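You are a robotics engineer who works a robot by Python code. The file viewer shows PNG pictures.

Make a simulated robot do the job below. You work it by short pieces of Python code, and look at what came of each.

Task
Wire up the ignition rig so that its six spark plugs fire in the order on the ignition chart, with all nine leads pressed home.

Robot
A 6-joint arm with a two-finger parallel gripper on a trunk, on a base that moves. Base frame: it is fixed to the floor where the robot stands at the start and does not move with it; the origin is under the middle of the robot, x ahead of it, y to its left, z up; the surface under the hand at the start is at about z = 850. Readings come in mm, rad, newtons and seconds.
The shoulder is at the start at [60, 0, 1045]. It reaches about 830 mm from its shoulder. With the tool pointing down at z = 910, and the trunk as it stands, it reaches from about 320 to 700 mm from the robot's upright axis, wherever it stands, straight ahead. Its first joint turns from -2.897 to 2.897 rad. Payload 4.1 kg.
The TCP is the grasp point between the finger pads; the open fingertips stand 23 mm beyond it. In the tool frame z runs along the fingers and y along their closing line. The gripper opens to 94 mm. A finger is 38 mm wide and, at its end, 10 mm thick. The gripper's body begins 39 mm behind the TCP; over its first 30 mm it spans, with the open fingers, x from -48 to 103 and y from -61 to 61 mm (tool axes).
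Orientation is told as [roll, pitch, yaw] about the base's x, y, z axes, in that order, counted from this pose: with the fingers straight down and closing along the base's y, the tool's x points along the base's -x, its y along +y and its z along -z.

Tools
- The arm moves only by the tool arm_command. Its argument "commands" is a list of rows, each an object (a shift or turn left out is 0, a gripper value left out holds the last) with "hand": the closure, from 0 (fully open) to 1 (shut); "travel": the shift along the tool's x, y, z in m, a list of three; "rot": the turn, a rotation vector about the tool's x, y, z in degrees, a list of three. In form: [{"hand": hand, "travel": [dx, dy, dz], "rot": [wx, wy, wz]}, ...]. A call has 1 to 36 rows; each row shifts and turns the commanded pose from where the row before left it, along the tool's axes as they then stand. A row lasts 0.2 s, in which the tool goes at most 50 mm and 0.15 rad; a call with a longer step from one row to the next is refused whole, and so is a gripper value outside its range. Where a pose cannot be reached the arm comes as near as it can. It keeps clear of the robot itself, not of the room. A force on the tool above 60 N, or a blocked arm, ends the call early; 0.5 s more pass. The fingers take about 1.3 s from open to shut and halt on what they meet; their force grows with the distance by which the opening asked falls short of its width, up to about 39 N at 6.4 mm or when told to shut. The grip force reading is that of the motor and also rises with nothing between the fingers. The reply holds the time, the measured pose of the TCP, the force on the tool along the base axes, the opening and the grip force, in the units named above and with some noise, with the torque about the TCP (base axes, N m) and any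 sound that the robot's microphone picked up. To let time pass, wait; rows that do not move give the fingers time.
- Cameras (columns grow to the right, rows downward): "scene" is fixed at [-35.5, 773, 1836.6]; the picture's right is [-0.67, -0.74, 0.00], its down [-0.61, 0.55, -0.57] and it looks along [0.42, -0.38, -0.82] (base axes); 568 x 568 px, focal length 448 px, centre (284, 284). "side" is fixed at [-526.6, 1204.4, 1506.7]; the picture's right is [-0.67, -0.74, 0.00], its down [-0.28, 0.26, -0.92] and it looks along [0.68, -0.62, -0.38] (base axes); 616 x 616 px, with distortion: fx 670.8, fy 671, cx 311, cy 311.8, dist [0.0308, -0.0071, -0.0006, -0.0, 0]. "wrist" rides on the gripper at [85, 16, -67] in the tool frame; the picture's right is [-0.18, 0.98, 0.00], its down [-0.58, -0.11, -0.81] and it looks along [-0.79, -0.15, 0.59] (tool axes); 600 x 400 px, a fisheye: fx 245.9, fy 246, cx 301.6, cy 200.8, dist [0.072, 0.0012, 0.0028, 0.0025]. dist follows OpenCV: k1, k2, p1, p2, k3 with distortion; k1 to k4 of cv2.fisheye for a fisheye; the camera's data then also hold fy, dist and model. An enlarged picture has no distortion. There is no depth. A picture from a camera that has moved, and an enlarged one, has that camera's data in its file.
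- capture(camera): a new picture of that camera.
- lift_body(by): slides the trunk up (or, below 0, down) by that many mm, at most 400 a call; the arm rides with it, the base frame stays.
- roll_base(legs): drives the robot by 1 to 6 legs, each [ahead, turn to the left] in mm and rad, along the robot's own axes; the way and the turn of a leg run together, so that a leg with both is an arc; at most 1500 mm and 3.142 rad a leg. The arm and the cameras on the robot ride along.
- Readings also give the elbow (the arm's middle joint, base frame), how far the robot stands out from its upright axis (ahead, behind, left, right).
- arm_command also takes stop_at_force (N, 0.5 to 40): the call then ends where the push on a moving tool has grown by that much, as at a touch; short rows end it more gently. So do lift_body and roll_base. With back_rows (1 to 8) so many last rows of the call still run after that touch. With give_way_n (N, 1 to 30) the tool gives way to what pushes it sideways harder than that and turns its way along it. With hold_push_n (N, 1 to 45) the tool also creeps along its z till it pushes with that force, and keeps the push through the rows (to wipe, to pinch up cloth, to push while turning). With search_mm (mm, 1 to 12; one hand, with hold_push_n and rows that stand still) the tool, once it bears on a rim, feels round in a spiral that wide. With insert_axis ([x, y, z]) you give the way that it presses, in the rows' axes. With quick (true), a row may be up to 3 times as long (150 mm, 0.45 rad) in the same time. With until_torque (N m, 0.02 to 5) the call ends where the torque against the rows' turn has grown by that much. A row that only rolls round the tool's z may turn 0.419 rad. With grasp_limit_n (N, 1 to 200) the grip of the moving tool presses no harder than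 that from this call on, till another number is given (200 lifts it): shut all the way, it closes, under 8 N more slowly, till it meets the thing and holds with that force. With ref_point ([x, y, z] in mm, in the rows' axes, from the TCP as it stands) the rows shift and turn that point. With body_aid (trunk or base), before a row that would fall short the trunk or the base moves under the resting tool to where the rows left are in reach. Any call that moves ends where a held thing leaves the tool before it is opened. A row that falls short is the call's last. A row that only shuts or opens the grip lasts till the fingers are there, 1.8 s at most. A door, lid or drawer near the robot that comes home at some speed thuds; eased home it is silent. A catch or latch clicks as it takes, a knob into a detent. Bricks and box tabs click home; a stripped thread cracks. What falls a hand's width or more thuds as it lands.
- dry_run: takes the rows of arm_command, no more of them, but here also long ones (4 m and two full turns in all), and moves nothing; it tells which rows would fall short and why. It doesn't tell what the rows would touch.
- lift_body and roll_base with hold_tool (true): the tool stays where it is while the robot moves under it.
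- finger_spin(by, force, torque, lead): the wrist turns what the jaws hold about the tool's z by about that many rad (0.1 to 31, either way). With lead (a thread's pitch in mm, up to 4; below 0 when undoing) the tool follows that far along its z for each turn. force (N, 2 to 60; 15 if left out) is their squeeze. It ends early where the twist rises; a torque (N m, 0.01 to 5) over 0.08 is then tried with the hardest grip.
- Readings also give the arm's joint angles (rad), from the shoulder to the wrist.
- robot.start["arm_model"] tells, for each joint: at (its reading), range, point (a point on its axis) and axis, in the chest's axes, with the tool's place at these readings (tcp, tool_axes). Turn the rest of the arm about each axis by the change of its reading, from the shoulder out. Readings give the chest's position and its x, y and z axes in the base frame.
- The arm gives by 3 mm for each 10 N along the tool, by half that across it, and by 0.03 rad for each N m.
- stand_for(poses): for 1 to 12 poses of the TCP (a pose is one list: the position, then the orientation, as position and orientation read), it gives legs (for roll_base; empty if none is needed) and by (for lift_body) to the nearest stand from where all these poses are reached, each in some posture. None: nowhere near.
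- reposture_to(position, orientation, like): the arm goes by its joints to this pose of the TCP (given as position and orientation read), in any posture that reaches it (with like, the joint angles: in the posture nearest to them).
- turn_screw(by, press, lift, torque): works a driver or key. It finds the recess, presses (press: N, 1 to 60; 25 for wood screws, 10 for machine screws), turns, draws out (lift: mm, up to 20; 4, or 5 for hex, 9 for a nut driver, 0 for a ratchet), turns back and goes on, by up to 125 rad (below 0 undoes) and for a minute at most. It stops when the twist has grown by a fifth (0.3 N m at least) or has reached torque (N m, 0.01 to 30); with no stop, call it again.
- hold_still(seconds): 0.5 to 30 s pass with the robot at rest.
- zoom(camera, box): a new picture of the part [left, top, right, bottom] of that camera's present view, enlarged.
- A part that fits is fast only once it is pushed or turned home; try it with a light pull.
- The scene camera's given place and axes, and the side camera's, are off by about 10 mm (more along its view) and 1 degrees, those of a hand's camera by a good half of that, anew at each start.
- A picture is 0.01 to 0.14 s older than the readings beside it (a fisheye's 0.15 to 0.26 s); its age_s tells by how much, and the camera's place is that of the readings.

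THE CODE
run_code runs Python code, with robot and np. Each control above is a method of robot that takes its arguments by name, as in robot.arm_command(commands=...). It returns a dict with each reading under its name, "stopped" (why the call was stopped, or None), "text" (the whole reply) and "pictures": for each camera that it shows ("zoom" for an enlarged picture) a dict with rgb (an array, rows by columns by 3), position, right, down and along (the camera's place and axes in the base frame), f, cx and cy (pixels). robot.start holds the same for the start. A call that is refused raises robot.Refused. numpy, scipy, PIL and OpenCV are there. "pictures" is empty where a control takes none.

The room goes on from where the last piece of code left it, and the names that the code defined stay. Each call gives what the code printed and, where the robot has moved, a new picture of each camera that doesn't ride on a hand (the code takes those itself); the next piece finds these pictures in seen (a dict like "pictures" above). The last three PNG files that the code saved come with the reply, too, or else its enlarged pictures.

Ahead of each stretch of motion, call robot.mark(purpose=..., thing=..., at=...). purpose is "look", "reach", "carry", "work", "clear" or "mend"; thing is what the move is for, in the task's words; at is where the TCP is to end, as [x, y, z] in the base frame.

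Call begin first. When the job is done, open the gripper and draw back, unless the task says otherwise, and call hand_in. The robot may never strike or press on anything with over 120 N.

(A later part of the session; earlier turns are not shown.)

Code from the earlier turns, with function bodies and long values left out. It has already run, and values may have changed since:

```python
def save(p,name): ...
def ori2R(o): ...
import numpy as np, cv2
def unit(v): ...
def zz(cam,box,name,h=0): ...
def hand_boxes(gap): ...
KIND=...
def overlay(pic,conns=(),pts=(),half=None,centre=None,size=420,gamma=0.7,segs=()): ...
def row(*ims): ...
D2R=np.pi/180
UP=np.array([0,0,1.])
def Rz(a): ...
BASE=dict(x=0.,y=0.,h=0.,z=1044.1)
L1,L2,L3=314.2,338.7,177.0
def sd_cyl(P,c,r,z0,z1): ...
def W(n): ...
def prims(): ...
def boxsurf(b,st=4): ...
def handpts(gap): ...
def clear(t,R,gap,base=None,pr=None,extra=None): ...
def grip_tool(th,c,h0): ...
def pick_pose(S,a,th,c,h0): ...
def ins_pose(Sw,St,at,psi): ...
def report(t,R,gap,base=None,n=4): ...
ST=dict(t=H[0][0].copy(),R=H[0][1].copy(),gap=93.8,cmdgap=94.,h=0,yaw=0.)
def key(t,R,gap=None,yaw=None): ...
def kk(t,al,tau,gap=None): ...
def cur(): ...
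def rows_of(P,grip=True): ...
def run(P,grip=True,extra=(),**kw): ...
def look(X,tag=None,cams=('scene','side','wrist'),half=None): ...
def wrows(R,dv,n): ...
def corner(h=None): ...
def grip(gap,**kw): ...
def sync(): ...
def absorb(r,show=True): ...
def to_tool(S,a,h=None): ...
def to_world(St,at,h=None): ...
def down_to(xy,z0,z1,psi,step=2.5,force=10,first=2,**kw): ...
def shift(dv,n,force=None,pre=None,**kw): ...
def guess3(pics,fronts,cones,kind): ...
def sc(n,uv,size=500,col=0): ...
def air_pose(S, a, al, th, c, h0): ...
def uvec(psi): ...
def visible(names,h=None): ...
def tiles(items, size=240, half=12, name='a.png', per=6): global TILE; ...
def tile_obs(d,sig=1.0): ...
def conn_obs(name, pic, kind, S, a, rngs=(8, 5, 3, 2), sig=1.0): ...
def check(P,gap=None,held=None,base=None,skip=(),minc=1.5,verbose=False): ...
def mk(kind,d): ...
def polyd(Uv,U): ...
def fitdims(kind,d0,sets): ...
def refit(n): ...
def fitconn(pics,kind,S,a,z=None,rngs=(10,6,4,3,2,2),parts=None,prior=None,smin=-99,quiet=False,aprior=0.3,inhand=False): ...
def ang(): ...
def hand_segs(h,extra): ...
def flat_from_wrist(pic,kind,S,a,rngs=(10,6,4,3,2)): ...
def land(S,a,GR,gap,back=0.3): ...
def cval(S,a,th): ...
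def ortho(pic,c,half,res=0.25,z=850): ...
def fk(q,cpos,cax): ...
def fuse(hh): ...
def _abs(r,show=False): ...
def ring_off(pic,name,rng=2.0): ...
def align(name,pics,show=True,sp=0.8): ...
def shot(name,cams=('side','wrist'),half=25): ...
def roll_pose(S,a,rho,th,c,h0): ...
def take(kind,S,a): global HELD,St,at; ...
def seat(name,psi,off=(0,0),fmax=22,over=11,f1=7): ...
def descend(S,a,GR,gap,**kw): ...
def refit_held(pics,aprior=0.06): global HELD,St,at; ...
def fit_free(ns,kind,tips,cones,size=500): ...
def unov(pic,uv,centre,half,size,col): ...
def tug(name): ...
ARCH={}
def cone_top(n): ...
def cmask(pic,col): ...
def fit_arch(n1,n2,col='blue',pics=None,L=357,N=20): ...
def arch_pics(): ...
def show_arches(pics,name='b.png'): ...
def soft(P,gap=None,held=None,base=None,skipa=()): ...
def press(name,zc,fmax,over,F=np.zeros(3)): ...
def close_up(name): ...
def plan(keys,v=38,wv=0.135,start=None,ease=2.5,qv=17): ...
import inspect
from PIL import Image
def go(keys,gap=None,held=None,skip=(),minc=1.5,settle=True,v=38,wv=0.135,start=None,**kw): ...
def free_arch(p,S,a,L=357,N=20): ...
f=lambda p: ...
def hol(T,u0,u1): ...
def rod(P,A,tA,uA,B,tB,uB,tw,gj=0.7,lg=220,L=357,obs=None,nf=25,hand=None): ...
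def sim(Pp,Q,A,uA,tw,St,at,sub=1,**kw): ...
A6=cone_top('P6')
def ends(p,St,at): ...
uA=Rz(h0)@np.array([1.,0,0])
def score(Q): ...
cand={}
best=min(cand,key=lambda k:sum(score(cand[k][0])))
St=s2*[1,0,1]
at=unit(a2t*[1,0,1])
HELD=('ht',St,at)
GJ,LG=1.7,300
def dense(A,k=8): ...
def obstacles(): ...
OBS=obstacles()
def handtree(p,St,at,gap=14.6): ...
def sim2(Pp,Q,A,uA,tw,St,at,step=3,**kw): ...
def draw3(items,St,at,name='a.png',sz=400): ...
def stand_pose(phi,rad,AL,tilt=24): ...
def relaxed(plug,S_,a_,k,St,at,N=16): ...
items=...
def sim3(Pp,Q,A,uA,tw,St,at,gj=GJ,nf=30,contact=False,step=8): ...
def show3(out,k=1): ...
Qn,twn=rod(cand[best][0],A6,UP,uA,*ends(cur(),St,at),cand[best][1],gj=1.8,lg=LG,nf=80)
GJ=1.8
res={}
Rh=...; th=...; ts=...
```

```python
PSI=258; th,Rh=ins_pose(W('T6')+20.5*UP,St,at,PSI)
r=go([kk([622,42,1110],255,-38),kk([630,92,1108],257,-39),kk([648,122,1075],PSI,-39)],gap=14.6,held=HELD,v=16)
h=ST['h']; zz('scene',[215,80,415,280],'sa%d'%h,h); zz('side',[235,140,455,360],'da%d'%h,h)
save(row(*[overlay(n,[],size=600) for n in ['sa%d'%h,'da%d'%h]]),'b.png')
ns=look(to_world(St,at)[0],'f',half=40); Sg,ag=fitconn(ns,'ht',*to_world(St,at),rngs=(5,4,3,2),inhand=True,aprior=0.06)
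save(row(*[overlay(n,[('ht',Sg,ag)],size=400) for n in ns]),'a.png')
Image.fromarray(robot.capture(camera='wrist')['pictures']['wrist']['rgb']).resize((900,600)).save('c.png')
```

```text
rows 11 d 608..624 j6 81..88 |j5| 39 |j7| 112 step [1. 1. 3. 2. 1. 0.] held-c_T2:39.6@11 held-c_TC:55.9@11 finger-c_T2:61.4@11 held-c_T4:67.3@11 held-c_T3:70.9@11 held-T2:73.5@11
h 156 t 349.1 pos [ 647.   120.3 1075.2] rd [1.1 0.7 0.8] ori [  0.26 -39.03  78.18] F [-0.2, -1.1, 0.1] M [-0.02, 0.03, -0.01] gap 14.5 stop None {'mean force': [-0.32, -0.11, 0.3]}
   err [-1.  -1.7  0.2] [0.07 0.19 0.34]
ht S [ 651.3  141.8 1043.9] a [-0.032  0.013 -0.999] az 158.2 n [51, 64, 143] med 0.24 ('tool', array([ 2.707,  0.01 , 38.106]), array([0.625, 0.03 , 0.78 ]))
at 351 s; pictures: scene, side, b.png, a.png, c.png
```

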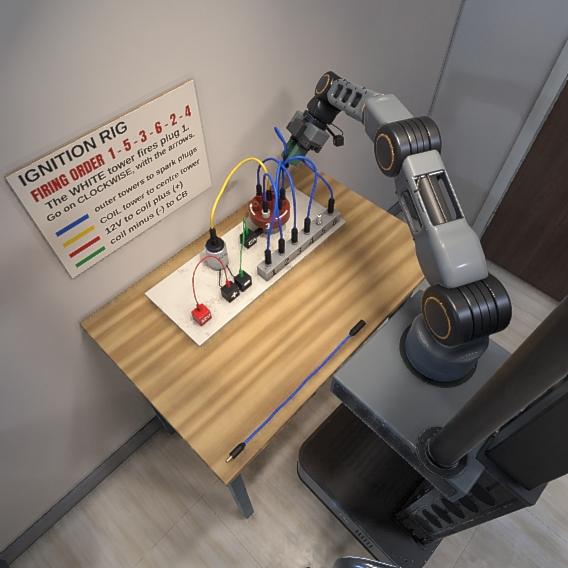

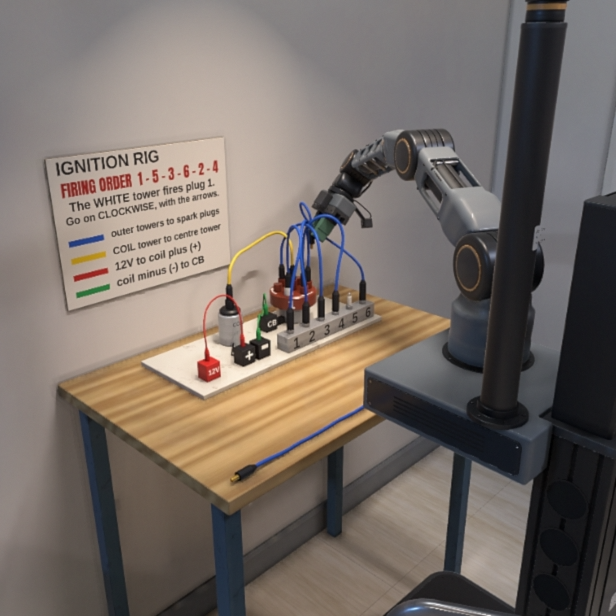

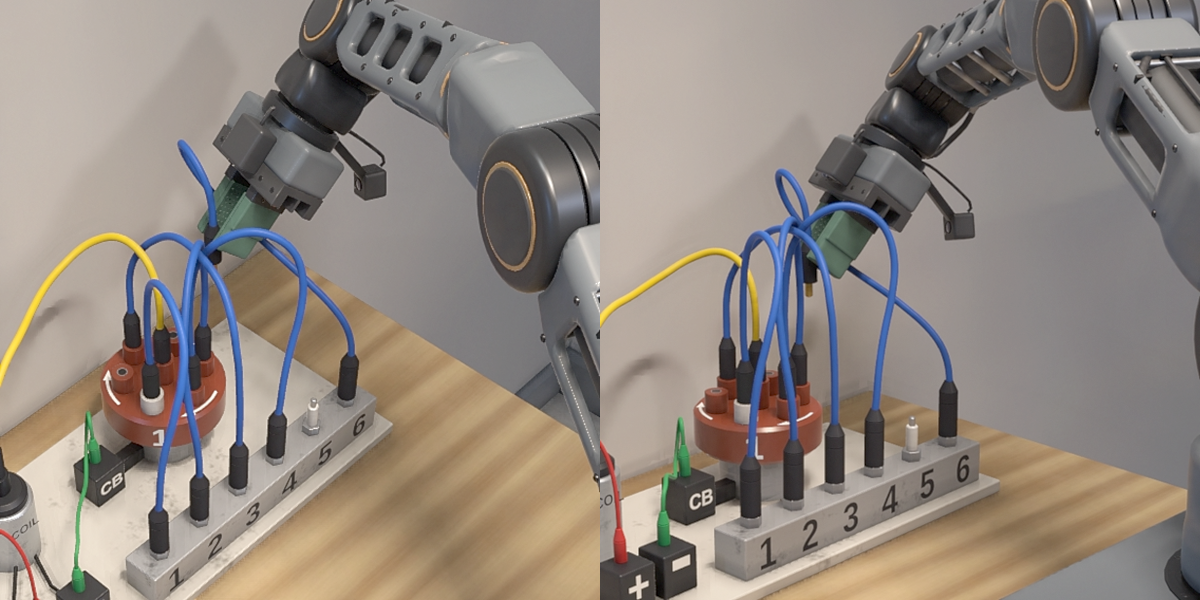

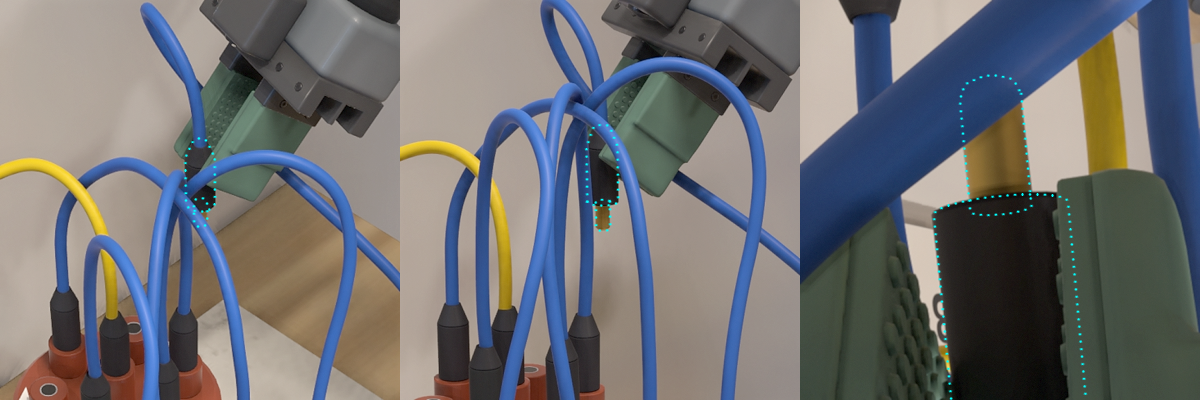

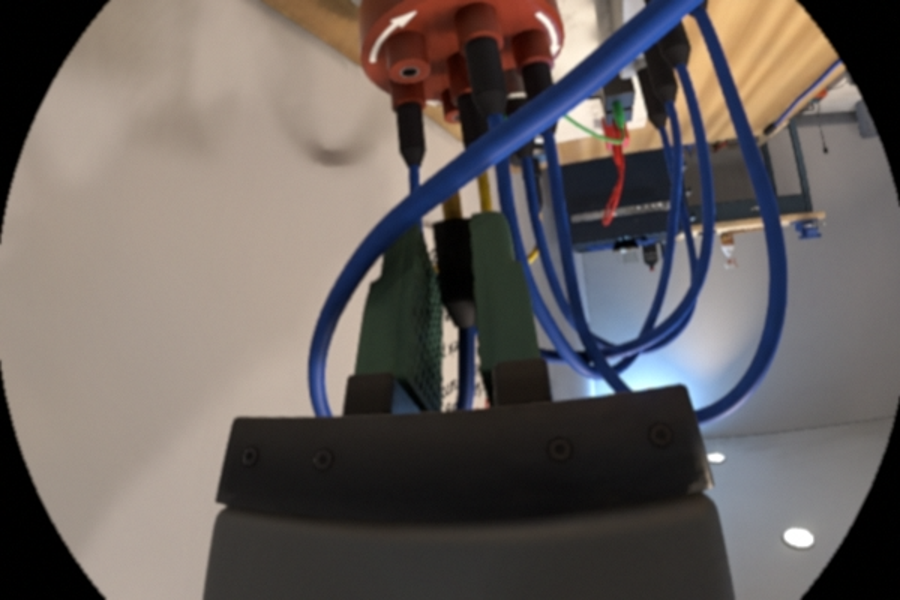

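```python
r=go([kk([664,143,1035],PSI,-39),key(th,Rh)],gap=14.6,held=HELD,v=12,stop_at_force=5)
h=ST['h']; zz('scene',[215,100,375,260],'sa%d'%h,h); zz('side',[235,170,415,350],'da%d'%h,h)
save(row(*[overlay(n,[],size=600) for n in ['sa%d'%h,'da%d'%h]]),'b.png')
ns=look(W('T6')+10*UP); d=align('T6',ns)
Image.fromarray(robot.capture(camera='wrist')['pictures']['wrist']['rgb']).resize((900,600)).save('c.png')
```

```text
rows 9 d 612..618 j6 75..81 |j5| 40 |j7| 112 step [1. 1. 0. 0. 1. 0.] held-T6:6.0@9 finger-c_T2:11.6@7 finger-c_TC:14.4@9 held-c_T2:19.8@6 held-c_TC:23.0@9 held-c_T3:23.2@9
h 157 t 357.6 pos [ 668.3  149.6 1008.9] rd [ 0.8  0.4 -0.2] ori [  0.11 -39.44  77.83] F [-0.9, -0.1, 0.6] M [0.03, 0.02, 0.0] gap 14.5 stop None {'mean force': [-0.23, 0.07, 0.39]}
   err [-0.4 -0.1 -0.9] [ 0.45 -0.01 -0.11]
sc157 hole mm [ 0.15 -0.2 ] tip mm [-1.31 -0.57]
si157 no hole
wr157 hole mm [ 0.55 -0.05] tip mm [0.26 0.26]
hole_eff - W [-0.76 -0.86 -0.02]  move [-0.45 -1.06 -6.26]
at 360 s; pictures: scene, side, b.png, a.png, c.png
```

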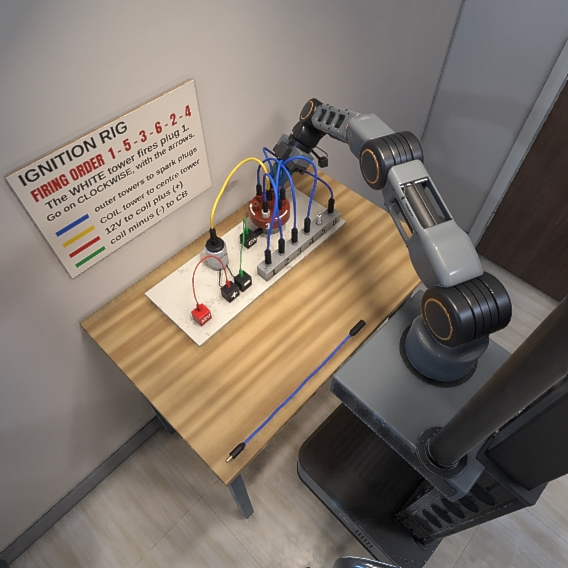

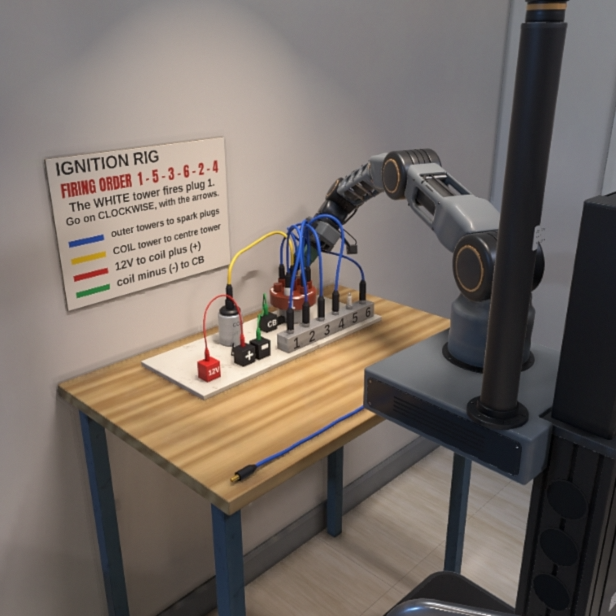

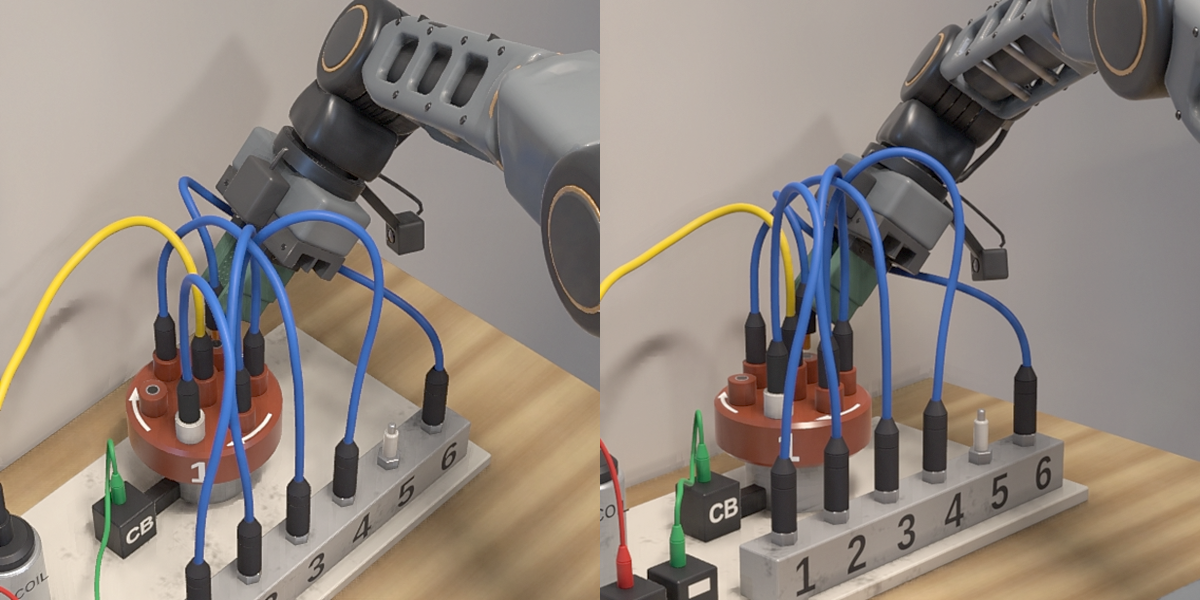

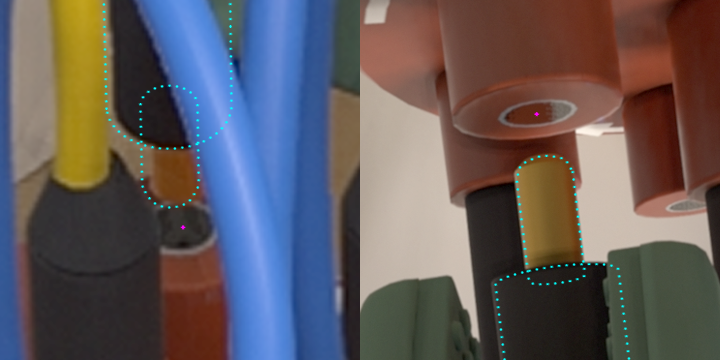

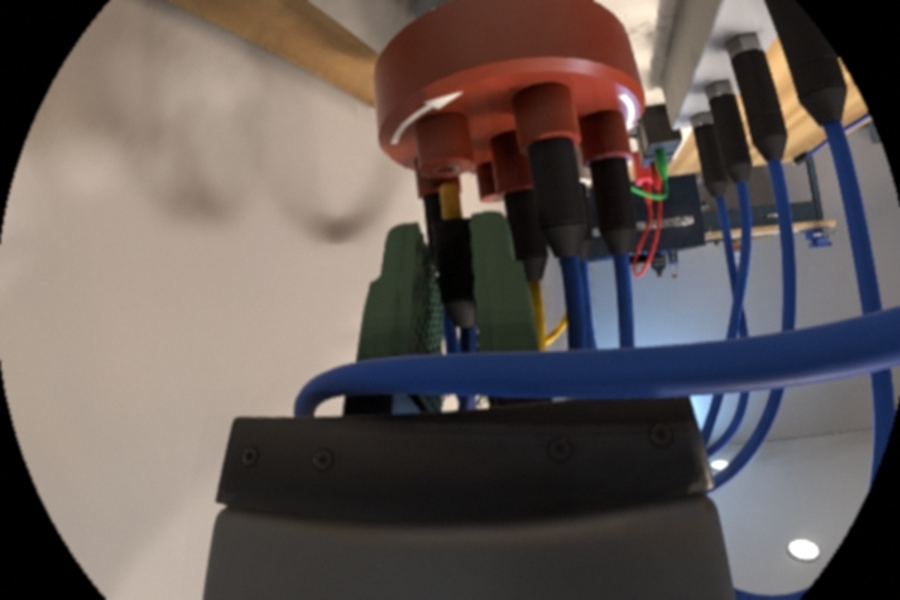

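```python
dw=align('T6',[ns[2]],show=False); d=dw*0.7+d*0.3; print(d)
ok=seat('T6',PSI,off=d,fmax=23.5,over=10,f1=9); print(ok); close_up('T6')
```

```text
wr157 hole mm [ 0.55 -0.05] tip mm [0.26 0.26]
hole_eff - W [-0.32  0.03 -0.23]  move [-0.02 -0.17 -6.47]
[-0.453 -0.236 -0.169]
h 158 t 361.5 pos [668.  149.7 998.1] rd [1.7 1.1 0.7] ori [ -0.3  -38.99  78.04] F [0.3, 0.2, 4.6] M [0.11, 0.0, 0.01] gap 14.5 stop None {}
   err [-0.2  0.2  2.2] [-0.06 -0.23 -0.15]
   S [672.8 171.4 966.5]
h 159 t 363.5 pos [667.9 150.  989.6] rd [0.7 0.5 0.4] ori [ -0.6 -39.5  78.2] F [-0.9, 2.7, 17.6] M [0.35, 0.01, 0.01] gap 14.5 stop None {'heard': 'snap'}
   S [672.8 172.  958.3] seat z target 957.8
True
at 364 s; pictures: scene, side, a.png
```

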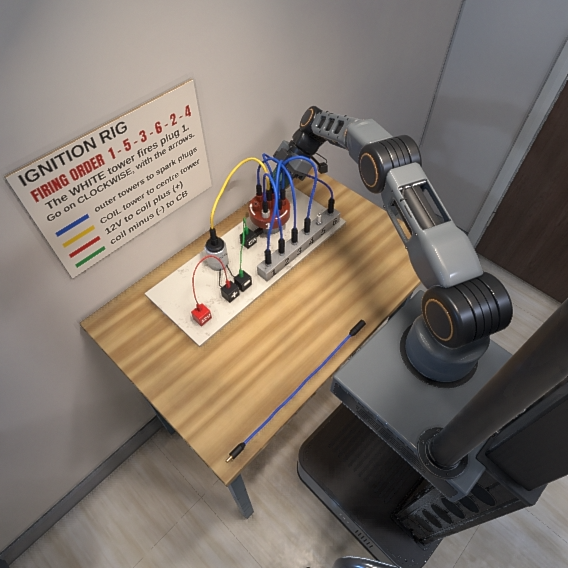

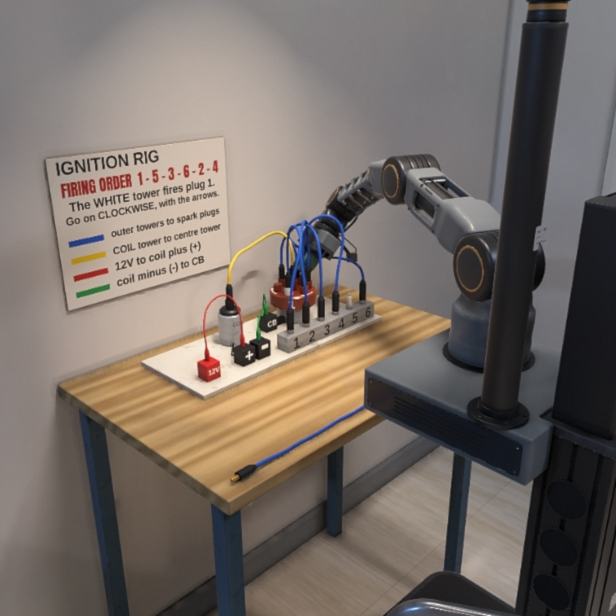

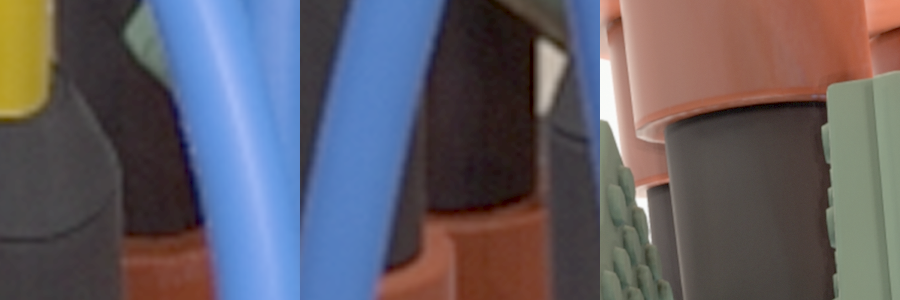

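```python
tug('T6'); HELD=None
robot.mark(purpose='clear',thing='lead in the tower for plug 6',at=[float(x) for x in ST['t']-95*ST['R'][:,2]])
grip(22); close_up('T6')
h=ST['h']; zz('scene',[215,100,375,260],'sa%d'%h,h); zz('side',[235,170,415,350],'da%d'%h,h)
save(row(*[overlay(n,[],size=600) for n in ['sa%d'%h,'da%d'%h]]),'b.png')
Image.fromarray(robot.capture(camera='wrist')['pictures']['wrist']['rgb']).resize((900,600)).save('c.png')
```

```text
h 160 t 364.8 pos [668.1 150.  989. ] rd [0.8 0.9 1.2] ori [ -0.16 -38.89  77.92] F [-0.7, 0.5, 0.2] M [0.07, -0.03, 0.0] gap 14.5 stop None {'mean force': [-0.26, -0.11, 0.51]}
h 161 t 365.7 pos [668.9 150.4 989.6] rd [1.8 0.2 0.5] ori [ -0.02 -38.57  77.87] F [-0.8, -0.7, -5.7] M [-0.07, 0.02, -0.01] gap 14.5 stop None {'mean force': [-0.02, -0.18, -5.02]}
   rose -0.3
h 162 t 366.9 pos [669.3 150.4 989.8] rd [1.5 0.3 0.6] ori [ -0.   -38.47  77.85] F [-0.9, -0.4, 0.3] M [0.0, -0.01, 0.01] gap 21.5 stop None {'mean force': [-0.76, -0.43, -0.2]}
at 367 s; pictures: scene, side, a.png, b.png, c.png
```

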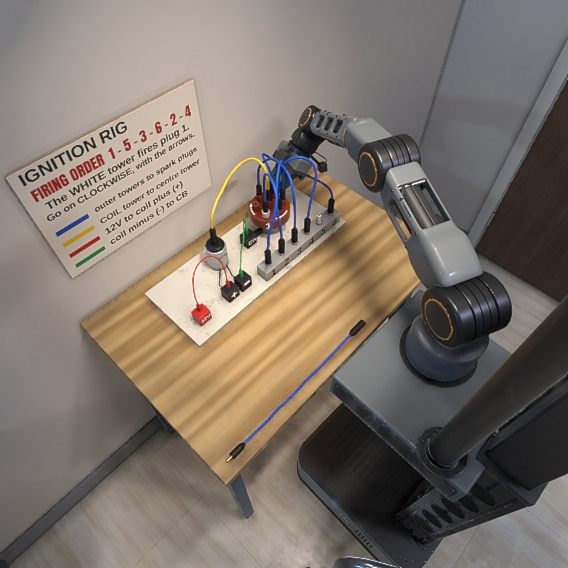

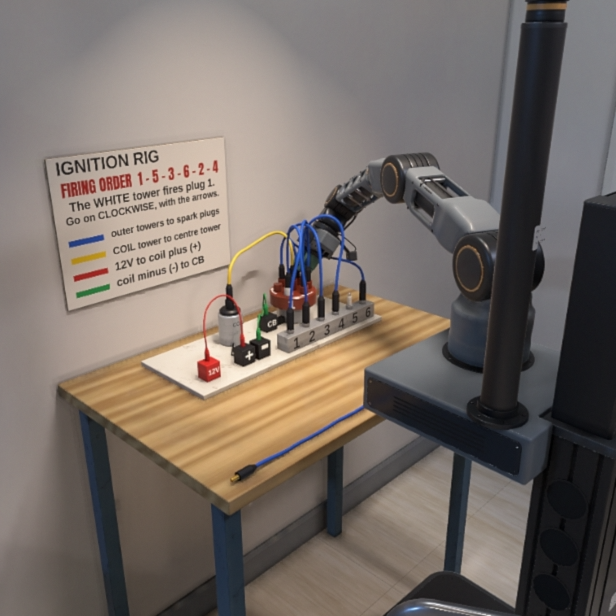

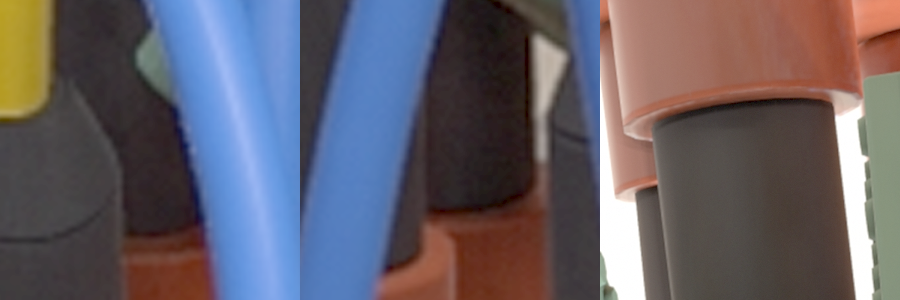

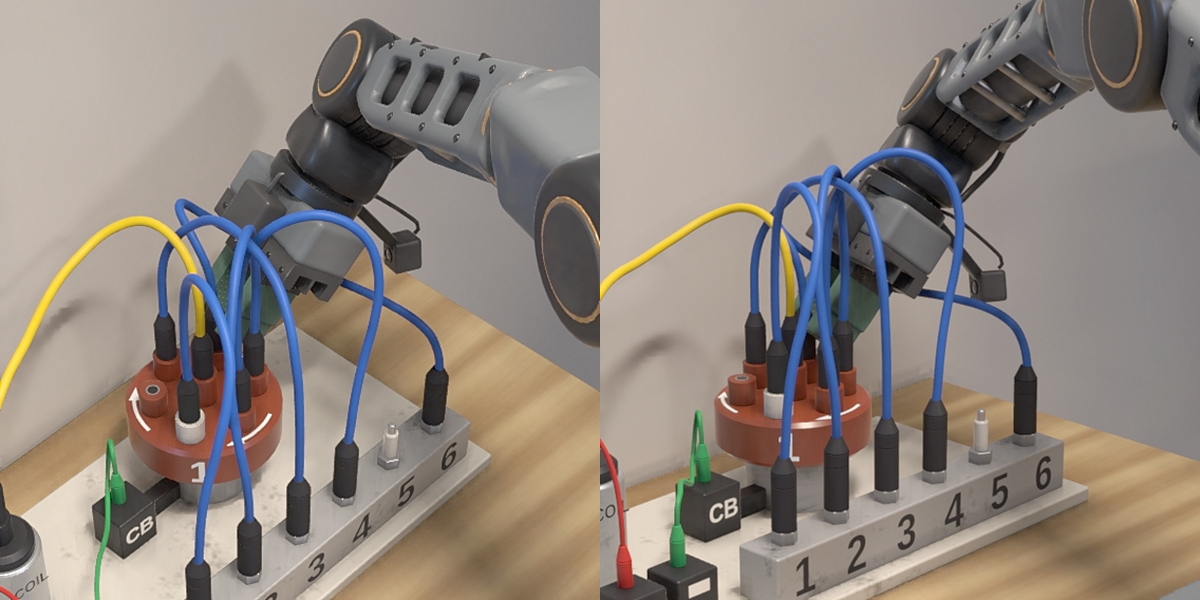

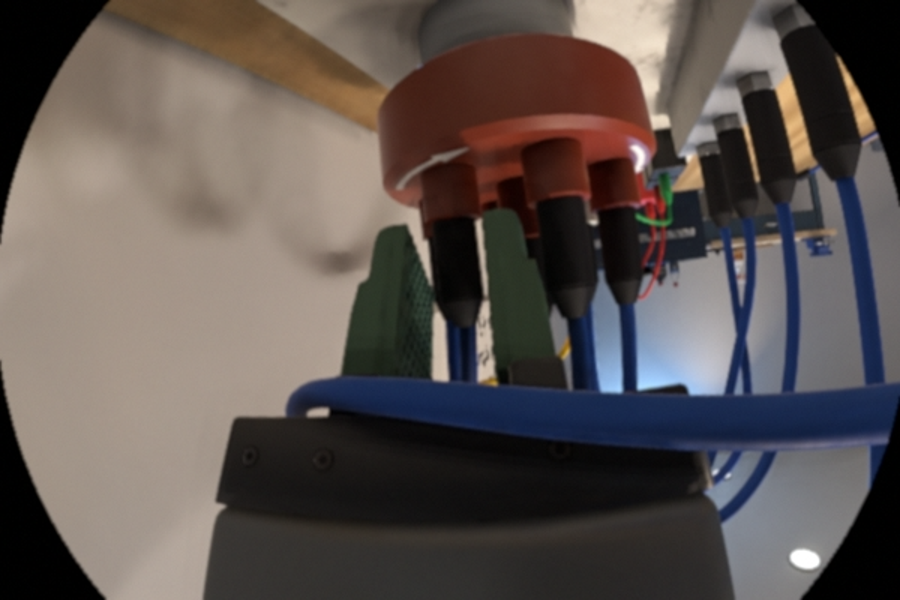

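```python
t0=ST['t'].copy(); al0,ta0=ang(); z=ST['R'][:,2]
keys=[kk(t0-45*z,al0,ta0,22),kk(t0-95*z+[0,8,10],al0-2,ta0+3,22),kk([630,80,1125],250,-30,24)]
P=plan(keys,v=16); print(check(P)); soft(P)
r=go(keys,v=16,stop_at_force=4)
pics=arch_pics(); h=ST['h']; zz('scene',[215,100,375,260],'sb%d'%h,h); zz('side',[235,170,415,350],'db%d'%h,h)
save(row(*[overlay(n,[],size=600) for n in ['sb%d'%h,'db%d'%h]]),'b.png')
Image.fromarray(robot.capture(camera='wrist')['pictures']['wrist']['rgb']).resize((900,600)).save('c.png')
```

```text
rows 13 d 605..623 j6 74..82 |j5| 40 |j7| 113 step [1. 3. 3. 1. 2. 1.] finger-c_T6:2.9@0 finger-c_T2:5.9@0 finger-T2:8.8@0 finger-T6:10.9@0 finger-c_TC:12.2@0 finger-TC:20.3@0
True
   soft: P2T2-finger:10@1 P2T2-rail:16@0 COILTC-finger:24@0 P2T2-motor:24@0 P3T3-finger:28@0 COILTC-motor:31@0 P3T3-motor:42@0
rows 13 d 605..623 j6 74..82 |j5| 40 |j7| 113 step [1. 3. 3. 1. 2. 1.] finger-c_T6:2.9@0 finger-c_T2:5.9@0 finger-T2:8.8@0 finger-T6:10.9@0 finger-c_TC:12.2@0 finger-TC:20.3@0
h 163 t 374.1 pos [ 629.5   79.7 1125.9] rd [1.9 1.3 0.4] ori [ -0.12 -30.4   70.35] F [-0.2, -0.2, -0.2] M [0.03, 0.02, 0.03] gap 23.5 stop None {'mean force': [0.32, 0.42, -0.11]}
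   err [-0.5 -0.3  0.9] [ 0.34 -0.23  0.29]
at 374 s; pictures: scene, side, b.png, c.png
```

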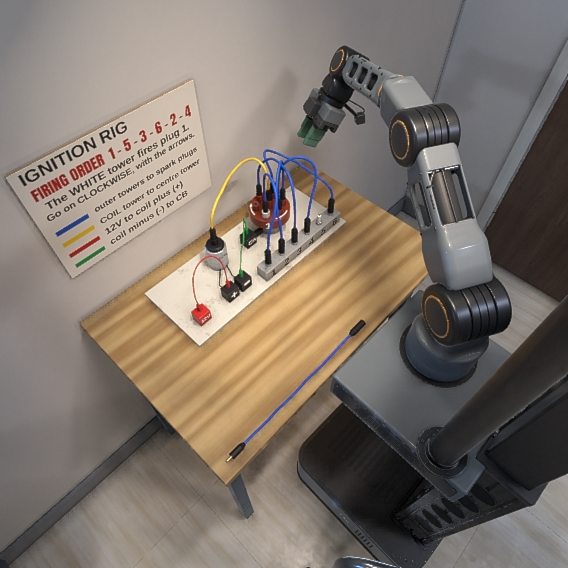

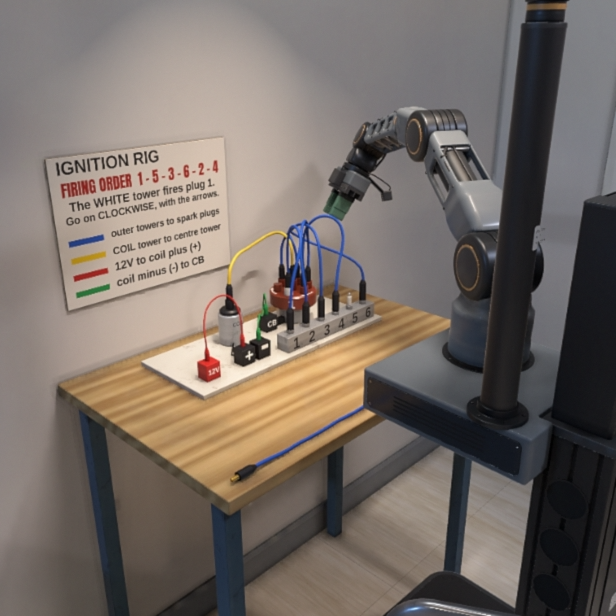

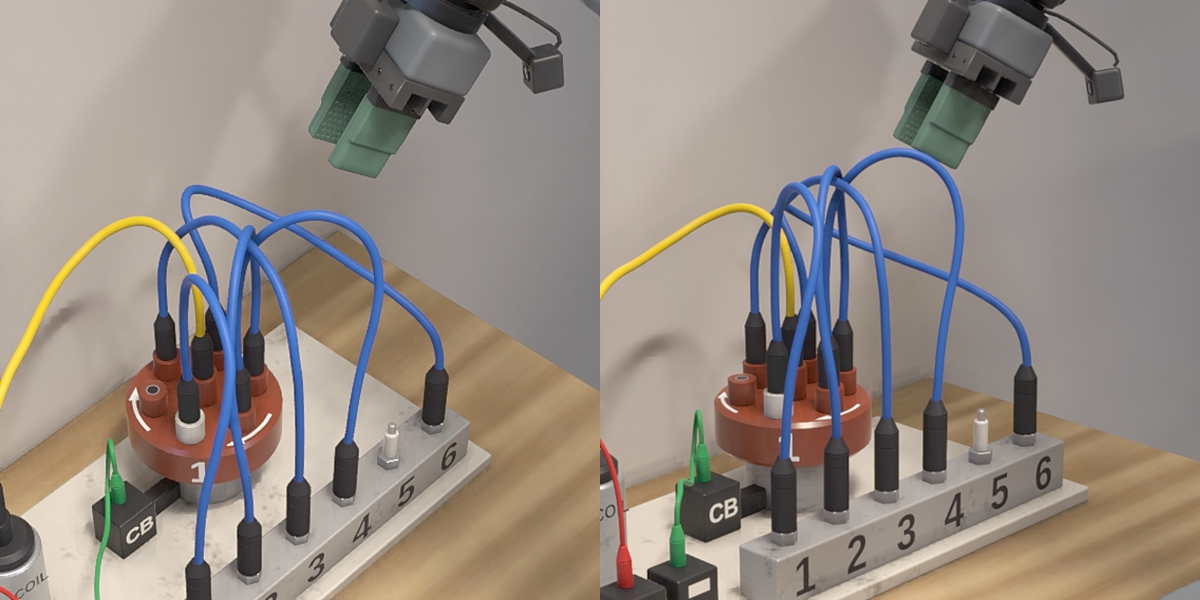

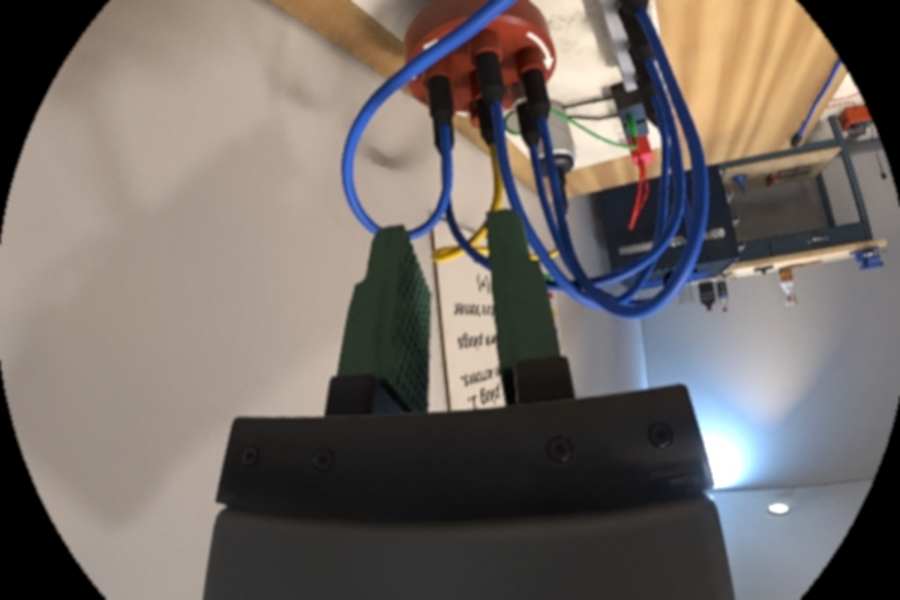

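```python
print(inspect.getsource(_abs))
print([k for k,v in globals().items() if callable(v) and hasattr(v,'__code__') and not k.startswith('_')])
Q=res[262][-1][0]; u=np.linspace(0,len(Q)-1,21); Q=np.c_[[np.interp(u,np.arange(len(Q)),Q[:,i]) for i in range(3)]].T
Q[:,1]+=np.sin(np.linspace(0,1,21)**2*np.pi)*35; ARCH[('P6','T6')]=Q
zz('scene',[190,120,350,280],'sa163',163); zz('side',[195,195,375,375],'da163',163); pics=['sa163','da163']
A=fit_arch('P6','T6',pics=pics); print(A[::2].round(0))
for k_ in [('P2','T2'),('P3','T3'),('P4','T4'),('P1','T1')]: fit_arch(*k_,pics=pics)
fit_arch('COIL','TC',col='yellow',pics=pics)
save(row(*[overlay(n,[],list(np.vstack([ARCH[k] for k in ARCH])),size=600) for n in pics]),'b.png')
```

```text
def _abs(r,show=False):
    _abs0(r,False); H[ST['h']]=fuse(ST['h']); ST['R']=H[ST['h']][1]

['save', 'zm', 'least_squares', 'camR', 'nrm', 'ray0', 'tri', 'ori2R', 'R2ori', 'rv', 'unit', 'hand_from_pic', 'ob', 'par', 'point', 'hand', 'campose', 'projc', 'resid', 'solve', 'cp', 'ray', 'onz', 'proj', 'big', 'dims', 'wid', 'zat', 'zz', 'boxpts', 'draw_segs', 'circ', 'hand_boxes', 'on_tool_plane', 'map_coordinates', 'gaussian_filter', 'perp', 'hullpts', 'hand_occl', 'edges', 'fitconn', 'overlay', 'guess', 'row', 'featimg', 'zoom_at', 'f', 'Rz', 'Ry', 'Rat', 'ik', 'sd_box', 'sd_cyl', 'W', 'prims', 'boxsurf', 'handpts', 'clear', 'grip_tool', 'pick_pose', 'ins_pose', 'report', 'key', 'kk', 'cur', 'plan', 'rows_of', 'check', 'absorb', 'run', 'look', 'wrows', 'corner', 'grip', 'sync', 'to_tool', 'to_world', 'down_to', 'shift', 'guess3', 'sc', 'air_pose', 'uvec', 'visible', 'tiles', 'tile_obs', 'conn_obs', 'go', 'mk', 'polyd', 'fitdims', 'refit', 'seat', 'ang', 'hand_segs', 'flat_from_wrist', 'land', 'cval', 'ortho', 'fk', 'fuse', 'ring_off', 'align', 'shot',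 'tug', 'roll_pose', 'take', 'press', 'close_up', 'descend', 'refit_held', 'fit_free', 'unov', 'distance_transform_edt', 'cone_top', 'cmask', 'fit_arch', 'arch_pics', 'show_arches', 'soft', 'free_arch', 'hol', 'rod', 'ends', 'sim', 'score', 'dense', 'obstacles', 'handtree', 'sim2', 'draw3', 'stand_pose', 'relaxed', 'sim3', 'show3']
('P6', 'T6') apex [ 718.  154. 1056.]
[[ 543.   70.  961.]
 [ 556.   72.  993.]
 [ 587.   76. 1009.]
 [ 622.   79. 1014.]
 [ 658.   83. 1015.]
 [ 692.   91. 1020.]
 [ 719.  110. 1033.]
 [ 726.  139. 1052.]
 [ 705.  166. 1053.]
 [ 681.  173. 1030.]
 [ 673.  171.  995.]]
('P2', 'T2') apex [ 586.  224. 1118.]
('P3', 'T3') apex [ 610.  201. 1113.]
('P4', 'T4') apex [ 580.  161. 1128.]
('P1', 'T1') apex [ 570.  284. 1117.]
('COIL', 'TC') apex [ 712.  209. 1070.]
at 374 s; pictures: b.png
```

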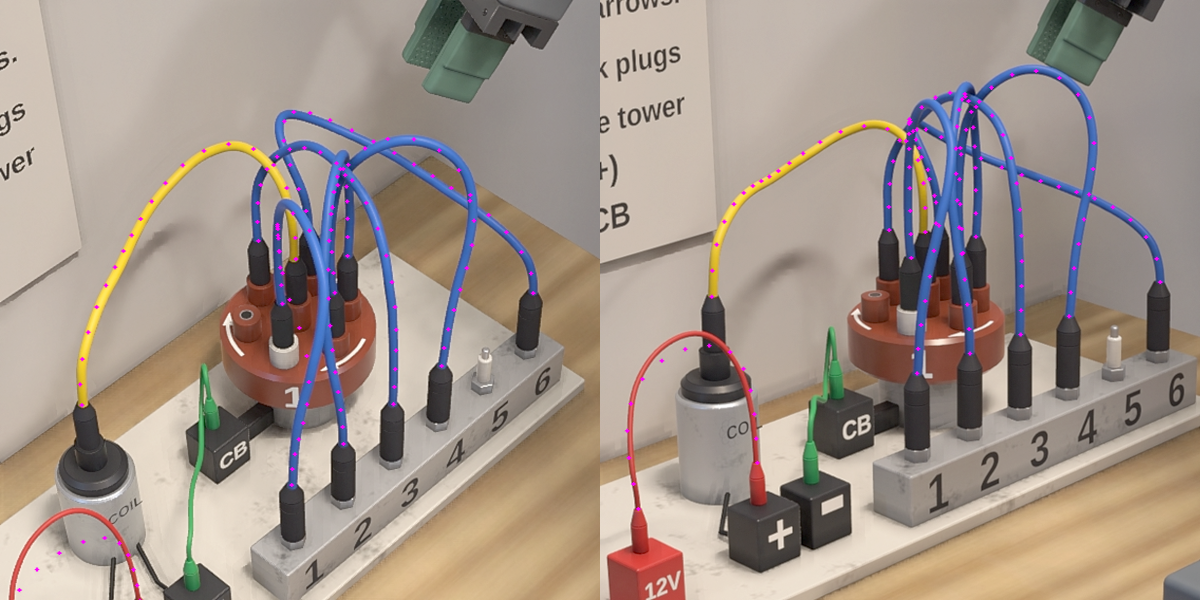

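```python
B2=dict(BASE); B2['x']-=45*np.cos(B2['h']); B2['y']-=45*np.sin(B2['h'])
S,a=refit('Eb'); a[2]=0; a=unit(a); S[2]=858.4
for thh in (50,56):
    t,R,al=pick_pose(S,a,thh,30,7.3); report(t,R,25,B2,n=3); print('min x',min((v@R.T+t)[:,0].min() for v in handpts(28).values()).round(0),(t-L3*R[:,2]).round(0))
    St_,at_=grip_tool(thh,30,7.3)
    for psi in (185,195,205,215):
        th,Rh=ins_pose(W('P5')-29.2*UP,St_,at_,psi); print('   ',psi,end=''); report(th,Rh,24,B2,n=3); soft([key(th,Rh,16)],16,('boot',St_,at_),base=B2)
St_,at_=grip_tool(55,24.5,10)
for psi in (110,115,120):
    th,Rh=ins_pose(W('T5'),St_,at_,psi); print(psi,end=''); report(th,Rh,21,B2); soft([key(th,Rh,16)],16,('ht',St_,at_),base=B2)
```

```text
 t [250. 280. 880.] d 318 q [-35.  49. 135. -60.  48.   4.] [(1.1, 'finger', 'table'), (23.6, 'motor', 'table'), (35.6, 'rail', 'table')]
min x 195.0 [239. 415. 994.]
    185 t [517. 118. 945.] d 416 q [  23.   41.  114.  125.   20. -147.] [(6.8, 'finger', 'P5'), (15.1, 'finger', 'row'), (17.4, 'finger', 'c_P6')]
   soft: P4T4-rail:26@0 P6T6-finger:27@0 P4T4-finger:27@0 P4T4-motor:30@0 P6T6-rail:34@0 P4T4-held:41@0 P6T6-held:41@0
    195 t [518. 114. 945.] d 429 q [  26.   42.  111.  104.   24. -136.] [(6.8, 'finger', 'P5'), (14.7, 'finger', 'row'), (15.6, 'finger', 'c_P6')]
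   soft: P6T6-finger:25@0 P6T6-rail:27@0 P4T4-finger:30@0 P4T4-motor:33@0 P4T4-rail:35@0 P4T4-held:41@0 P6T6-held:41@0
    205 t [519. 110. 945.] d 445 q [  28.   44.  107.   88.   30. -130.] [(6.8, 'finger', 'P5'), (13.2, 'finger', 'c_P6'), (14.7, 'finger', 'row')]
   soft: P6T6-rail:20@0 P6T6-finger:22@0 P4T4-finger:33@0 P4T4-motor:37@0 P6T6-motor:38@0 P4T4-held:41@0 P6T6-held:41@0
    215 t [521. 107. 945.] d 464 q [  29.   46.  102.   75.   36. -127.] [(6.8, 'finger', 'P5'), (9.4, 'finger', 'c_P6'), (12.8, 'finger', 'P6')]
   soft: P6T6-rail:13@0 P6T6-finger:18@0 P4T4-finger:34@0 P6T6-motor:35@0 P4T4-motor:40@0 P6T6-held:41@0 P4T4-held:41@0
 t [250. 283. 880.] d 333 q [-37.  52. 132. -58.  54.   4.] [(1.1, 'finger', 'table'), (16.1, 'motor', 'table'), (30.0, 'rail', 'table')]
min x 195.0 [238. 429. 979.]
    185 t [518. 118. 948.] d 428 q [  22.   40.  111.  101.   14. -122.] [(6.8, 'finger', 'P5'), (16.9, 'finger', 'c_P6'), (17.3, 'finger', 'c_P4')]
   soft: P4T4-rail:20@0 P6T6-finger:26@0 P4T4-finger:26@0 P4T4-motor:27@0 P6T6-rail:31@0 P4T4-neck:39@0 P4T4-held:41@0
    195 t [519. 114. 948.] d 439 q [  24.   41.  108.   84.   20. -116.] [(6.8, 'finger', 'P5'), (15.6, 'finger', 'c_P6'), (18.0, 'finger', 'row')]
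   soft: P6T6-rail:24@0 P6T6-finger:25@0 P4T4-rail:28@0 P4T4-finger:29@0 P4T4-motor:29@0 P6T6-motor:40@0 P4T4-held:41@0
    205 t [520. 111. 948.] d 453 q [  26.   43.  105.   73.   26. -115.] [(6.8, 'finger', 'P5'), (13.2, 'finger', 'c_P6'), (17.9, 'finger', 'row')]
   soft: P6T6-rail:17@0 P6T6-finger:22@0 P4T4-motor:32@0 P4T4-finger:32@0 P4T4-rail:36@0 P6T6-motor:38@0 P4T4-held:41@0
    215 t [522. 108. 948.] d 470 q [  28.   45.  101.   64.   33. -115.] [(6.8, 'finger', 'P5'), (9.4, 'finger', 'c_P6'), (13.5, 'finger', 'P6')]
   soft: P6T6-rail:10@0 P6T6-finger:18@0 P4T4-finger:33@0 P4T4-motor:34@0 P6T6-motor:35@0 P4T4-held:41@0 P6T6-held:41@0
110 t [662. 255. 990.] d 616 q [ -7.  65.  52. -40.  62.  98.] [(-2.7, 'cam', 'c_COIL'), (5.6, 'finger', 'c_T1'), (8.9, 'finger', 'T1'), (10.4, 'finger', 'T5')]
   soft: COILTC-rail:-1@0 COILTC-cam:2@0 COILTC-neck:5@0 P1T1-rail:6@0 P1T1-finger:12@0 P1T1-motor:22@0 COILTC-finger:23@0
115 t [661. 254. 990.] d 606 q [ -7.  62.  57. -41.  58.  96.] [(4.4, 'cam', 'c_COIL'), (4.6, 'finger', 'c_T1'), (6.9, 'finger', 'T1'), (9.2, 'finger', 'c_TC')]
   soft: COILTC-rail:1@0 P1T1-rail:3@0 COILTC-cam:10@0 P1T1-finger:11@0 COILTC-neck:12@0 P1T1-motor:20@0 P1T1-neck:21@0
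120 t [659. 253. 990.] d 596 q [ -6.  60.  61. -42.  53.  93.] [(3.3, 'finger', 'c_T1'), (4.8, 'finger', 'T1'), (8.3, 'finger', 'c_TC'), (10.4, 'finger', 'T5')]
   soft: P1T1-rail:1@0 COILTC-rail:7@0 P1T1-finger:9@0 P1T1-neck:17@0 COILTC-neck:17@0 P1T1-motor:18@0 COILTC-finger:21@0
at 374 s; pictures: none, as the robot has not moved
```

```python
GR=(56,30,7.3); t,R,al=pick_pose(S,a,*GR)
robot.mark(purpose='reach',thing='boot of the last blue lead (for plug 5)',at=[float(x) for x in t])
r=robot.roll_base(legs=[[-45,0]]); absorb(r); print(BASE)
t0=ST['t'].copy(); al0,ta0=ang()
keys=[kk([480,70,1100],250,-12,28),kk([370,150,1030],260,18,30),kk([282,250,945],272,46,30),kk(t+20*UP,al,GR[0],28)]
P=plan(keys,v=42); ok=check(P,verbose=True); w=soft(P)
ns=look(ST['t'],'k',cams=('scene','side'),half=60)
def hand_dots(): return [p for b in hand_boxes(ST['gap'])[:6] for p in (boxsurf(b,40)@ST['R'].T+ST['t'])]
save(row(*[overlay(n,[],hand_dots(),size=500) for n in ns]),'a.png')
```

```text
h 164 t 375.4 pos [ 585.6   77.6 1126.1] rd [1.3 1.3 0.5] ori [ -0.09 -30.41  70.32] F [-0.3, -0.3, -0.1] M [0.0, 0.01, -0.01] gap 23.5 stop None {}
{'x': -38.5, 'y': 247.7, 'h': 0.0409099083529403, 'z': 1155.5}
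[[ 586.   78. 1126.   28.   49.   57.   31.   79. -103.]
 [ 576.   76. 1124.   28.   46.   61.   29.   78. -104.]
 [ 550.   73. 1120.   29.   41.   69.   26.   74. -105.]
 [ 511.   70. 1110.   29.   34.   81.   20.   67. -104.]
 [ 475.   70. 1098.   28.   29.   92.   12.   61. -102.]
 [ 445.   80. 1084.   26.   24.  101.    4.   55.  -97.]
 [ 419.  100. 1068.   22.   21.  110.   -4.   50.  -90.]
 [ 396.  123. 1051.   17.   18.  117.  -14.   45.  -81.]
 [ 374.  147. 1033.   11.   17.  124.  -26.   42.  -68.]
 [ 351.  169. 1014.    4.   18.  130.  -38.   41.  -54.]
 [ 330.  193.  996.   -4.   20.  135.  -48.   42.  -39.]
 [ 309.  218.  975.  -12.   24.  138.  -55.   45.  -25.]
 [ 288.  243.  952.  -21.   31.  139.  -59.   49.  -13.]
 [ 267.  265.  926.  -30.   40.  137.  -59.   52.   -4.]
 [ 255.  278.  907.  -35.   46.  135.  -57.   54.    1.]
 [ 250.  283.  900.  -37.   48.  134.  -56.   55.    2.]]
rows 15 d 298..605 j6 41..79 |j5| 59 |j7| 105 step [ 9.  9. 12. 12.  6. 15.] finger-table:21.1@15 motor-table:36.1@15 rail-table:50.0@15 neck-table:66.9@15 wrist-table:98.7@15 fore-table:112.7@15
   soft: P4T4-finger:39@1 P4T4-rail:71@6 P4T4-motor:75@3 P6T6-finger:81@1 P2T2-finger:85@0 P3T3-finger:91@0 P4T4-neck:100@6
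at 375 s; pictures: scene, side, a.png
```

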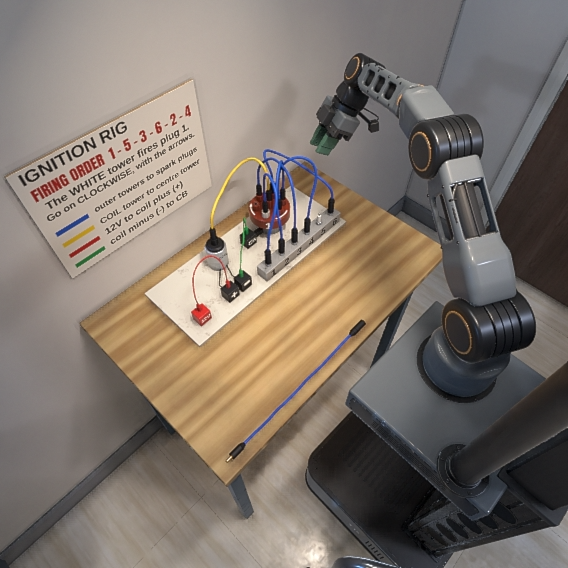

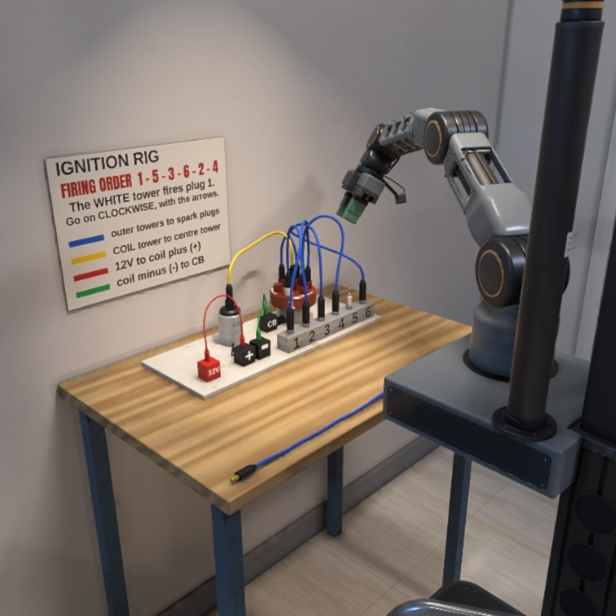

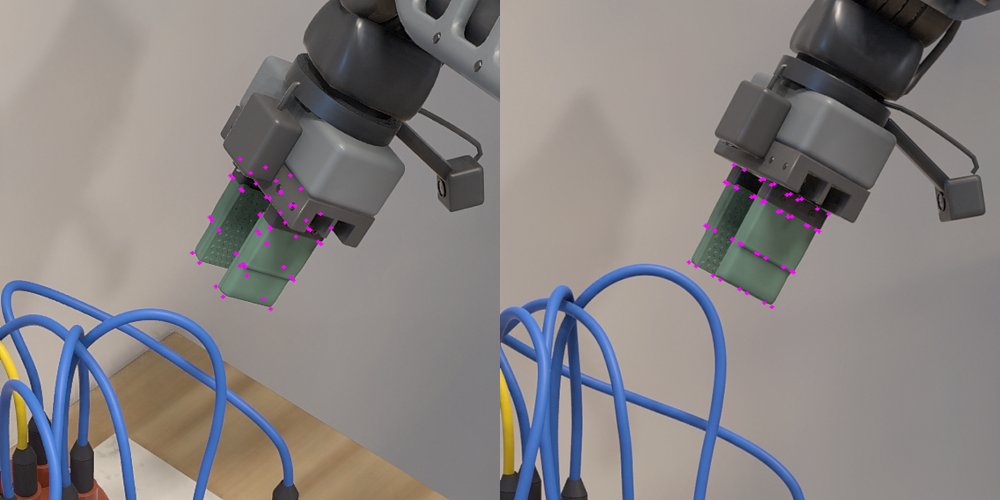

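```python
print(robot.dry_run(commands=rows_of(P,True))['text'][:200])
r=go(keys,v=42)
ns=look(S-20*a,'e',cams=('wrist',),half=70); S,a,C=flat_from_wrist(ns[0],'boot',S,a)
save(overlay(ns[0],[('boot',)+tuple(C)],size=500,gamma=0.6),'a.png')
```

```text
every row is in reach
rows 15 d 298..605 j6 41..79 |j5| 59 |j7| 105 step [ 9.  9. 12. 12.  6. 15.] finger-table:21.1@15 motor-table:36.1@15 rail-table:50.0@15 neck-table:66.9@15 wrist-table:98.7@15 fore-table:112.7@15
h 165 t 379.0 pos [250.3 283.1 897.9] rd [0.4 1.  0.7] ori [-0.16 56.04 94.43] F [-0.1, -0.2, 0.4] M [-0.01, 0.02, 0.01] gap 28.4 stop None {'mean force': [-0.22, 0.1, -0.36]}
   err [ 0.5  0.1 -1.8] [-0.04 -0.09  0.04]
flat [253.  244.8 858.4] fit z 859.3 len 42.0 az -85.9 shift [0.1 0.1 0. ]
at 379 s; pictures: scene, side, a.png
```

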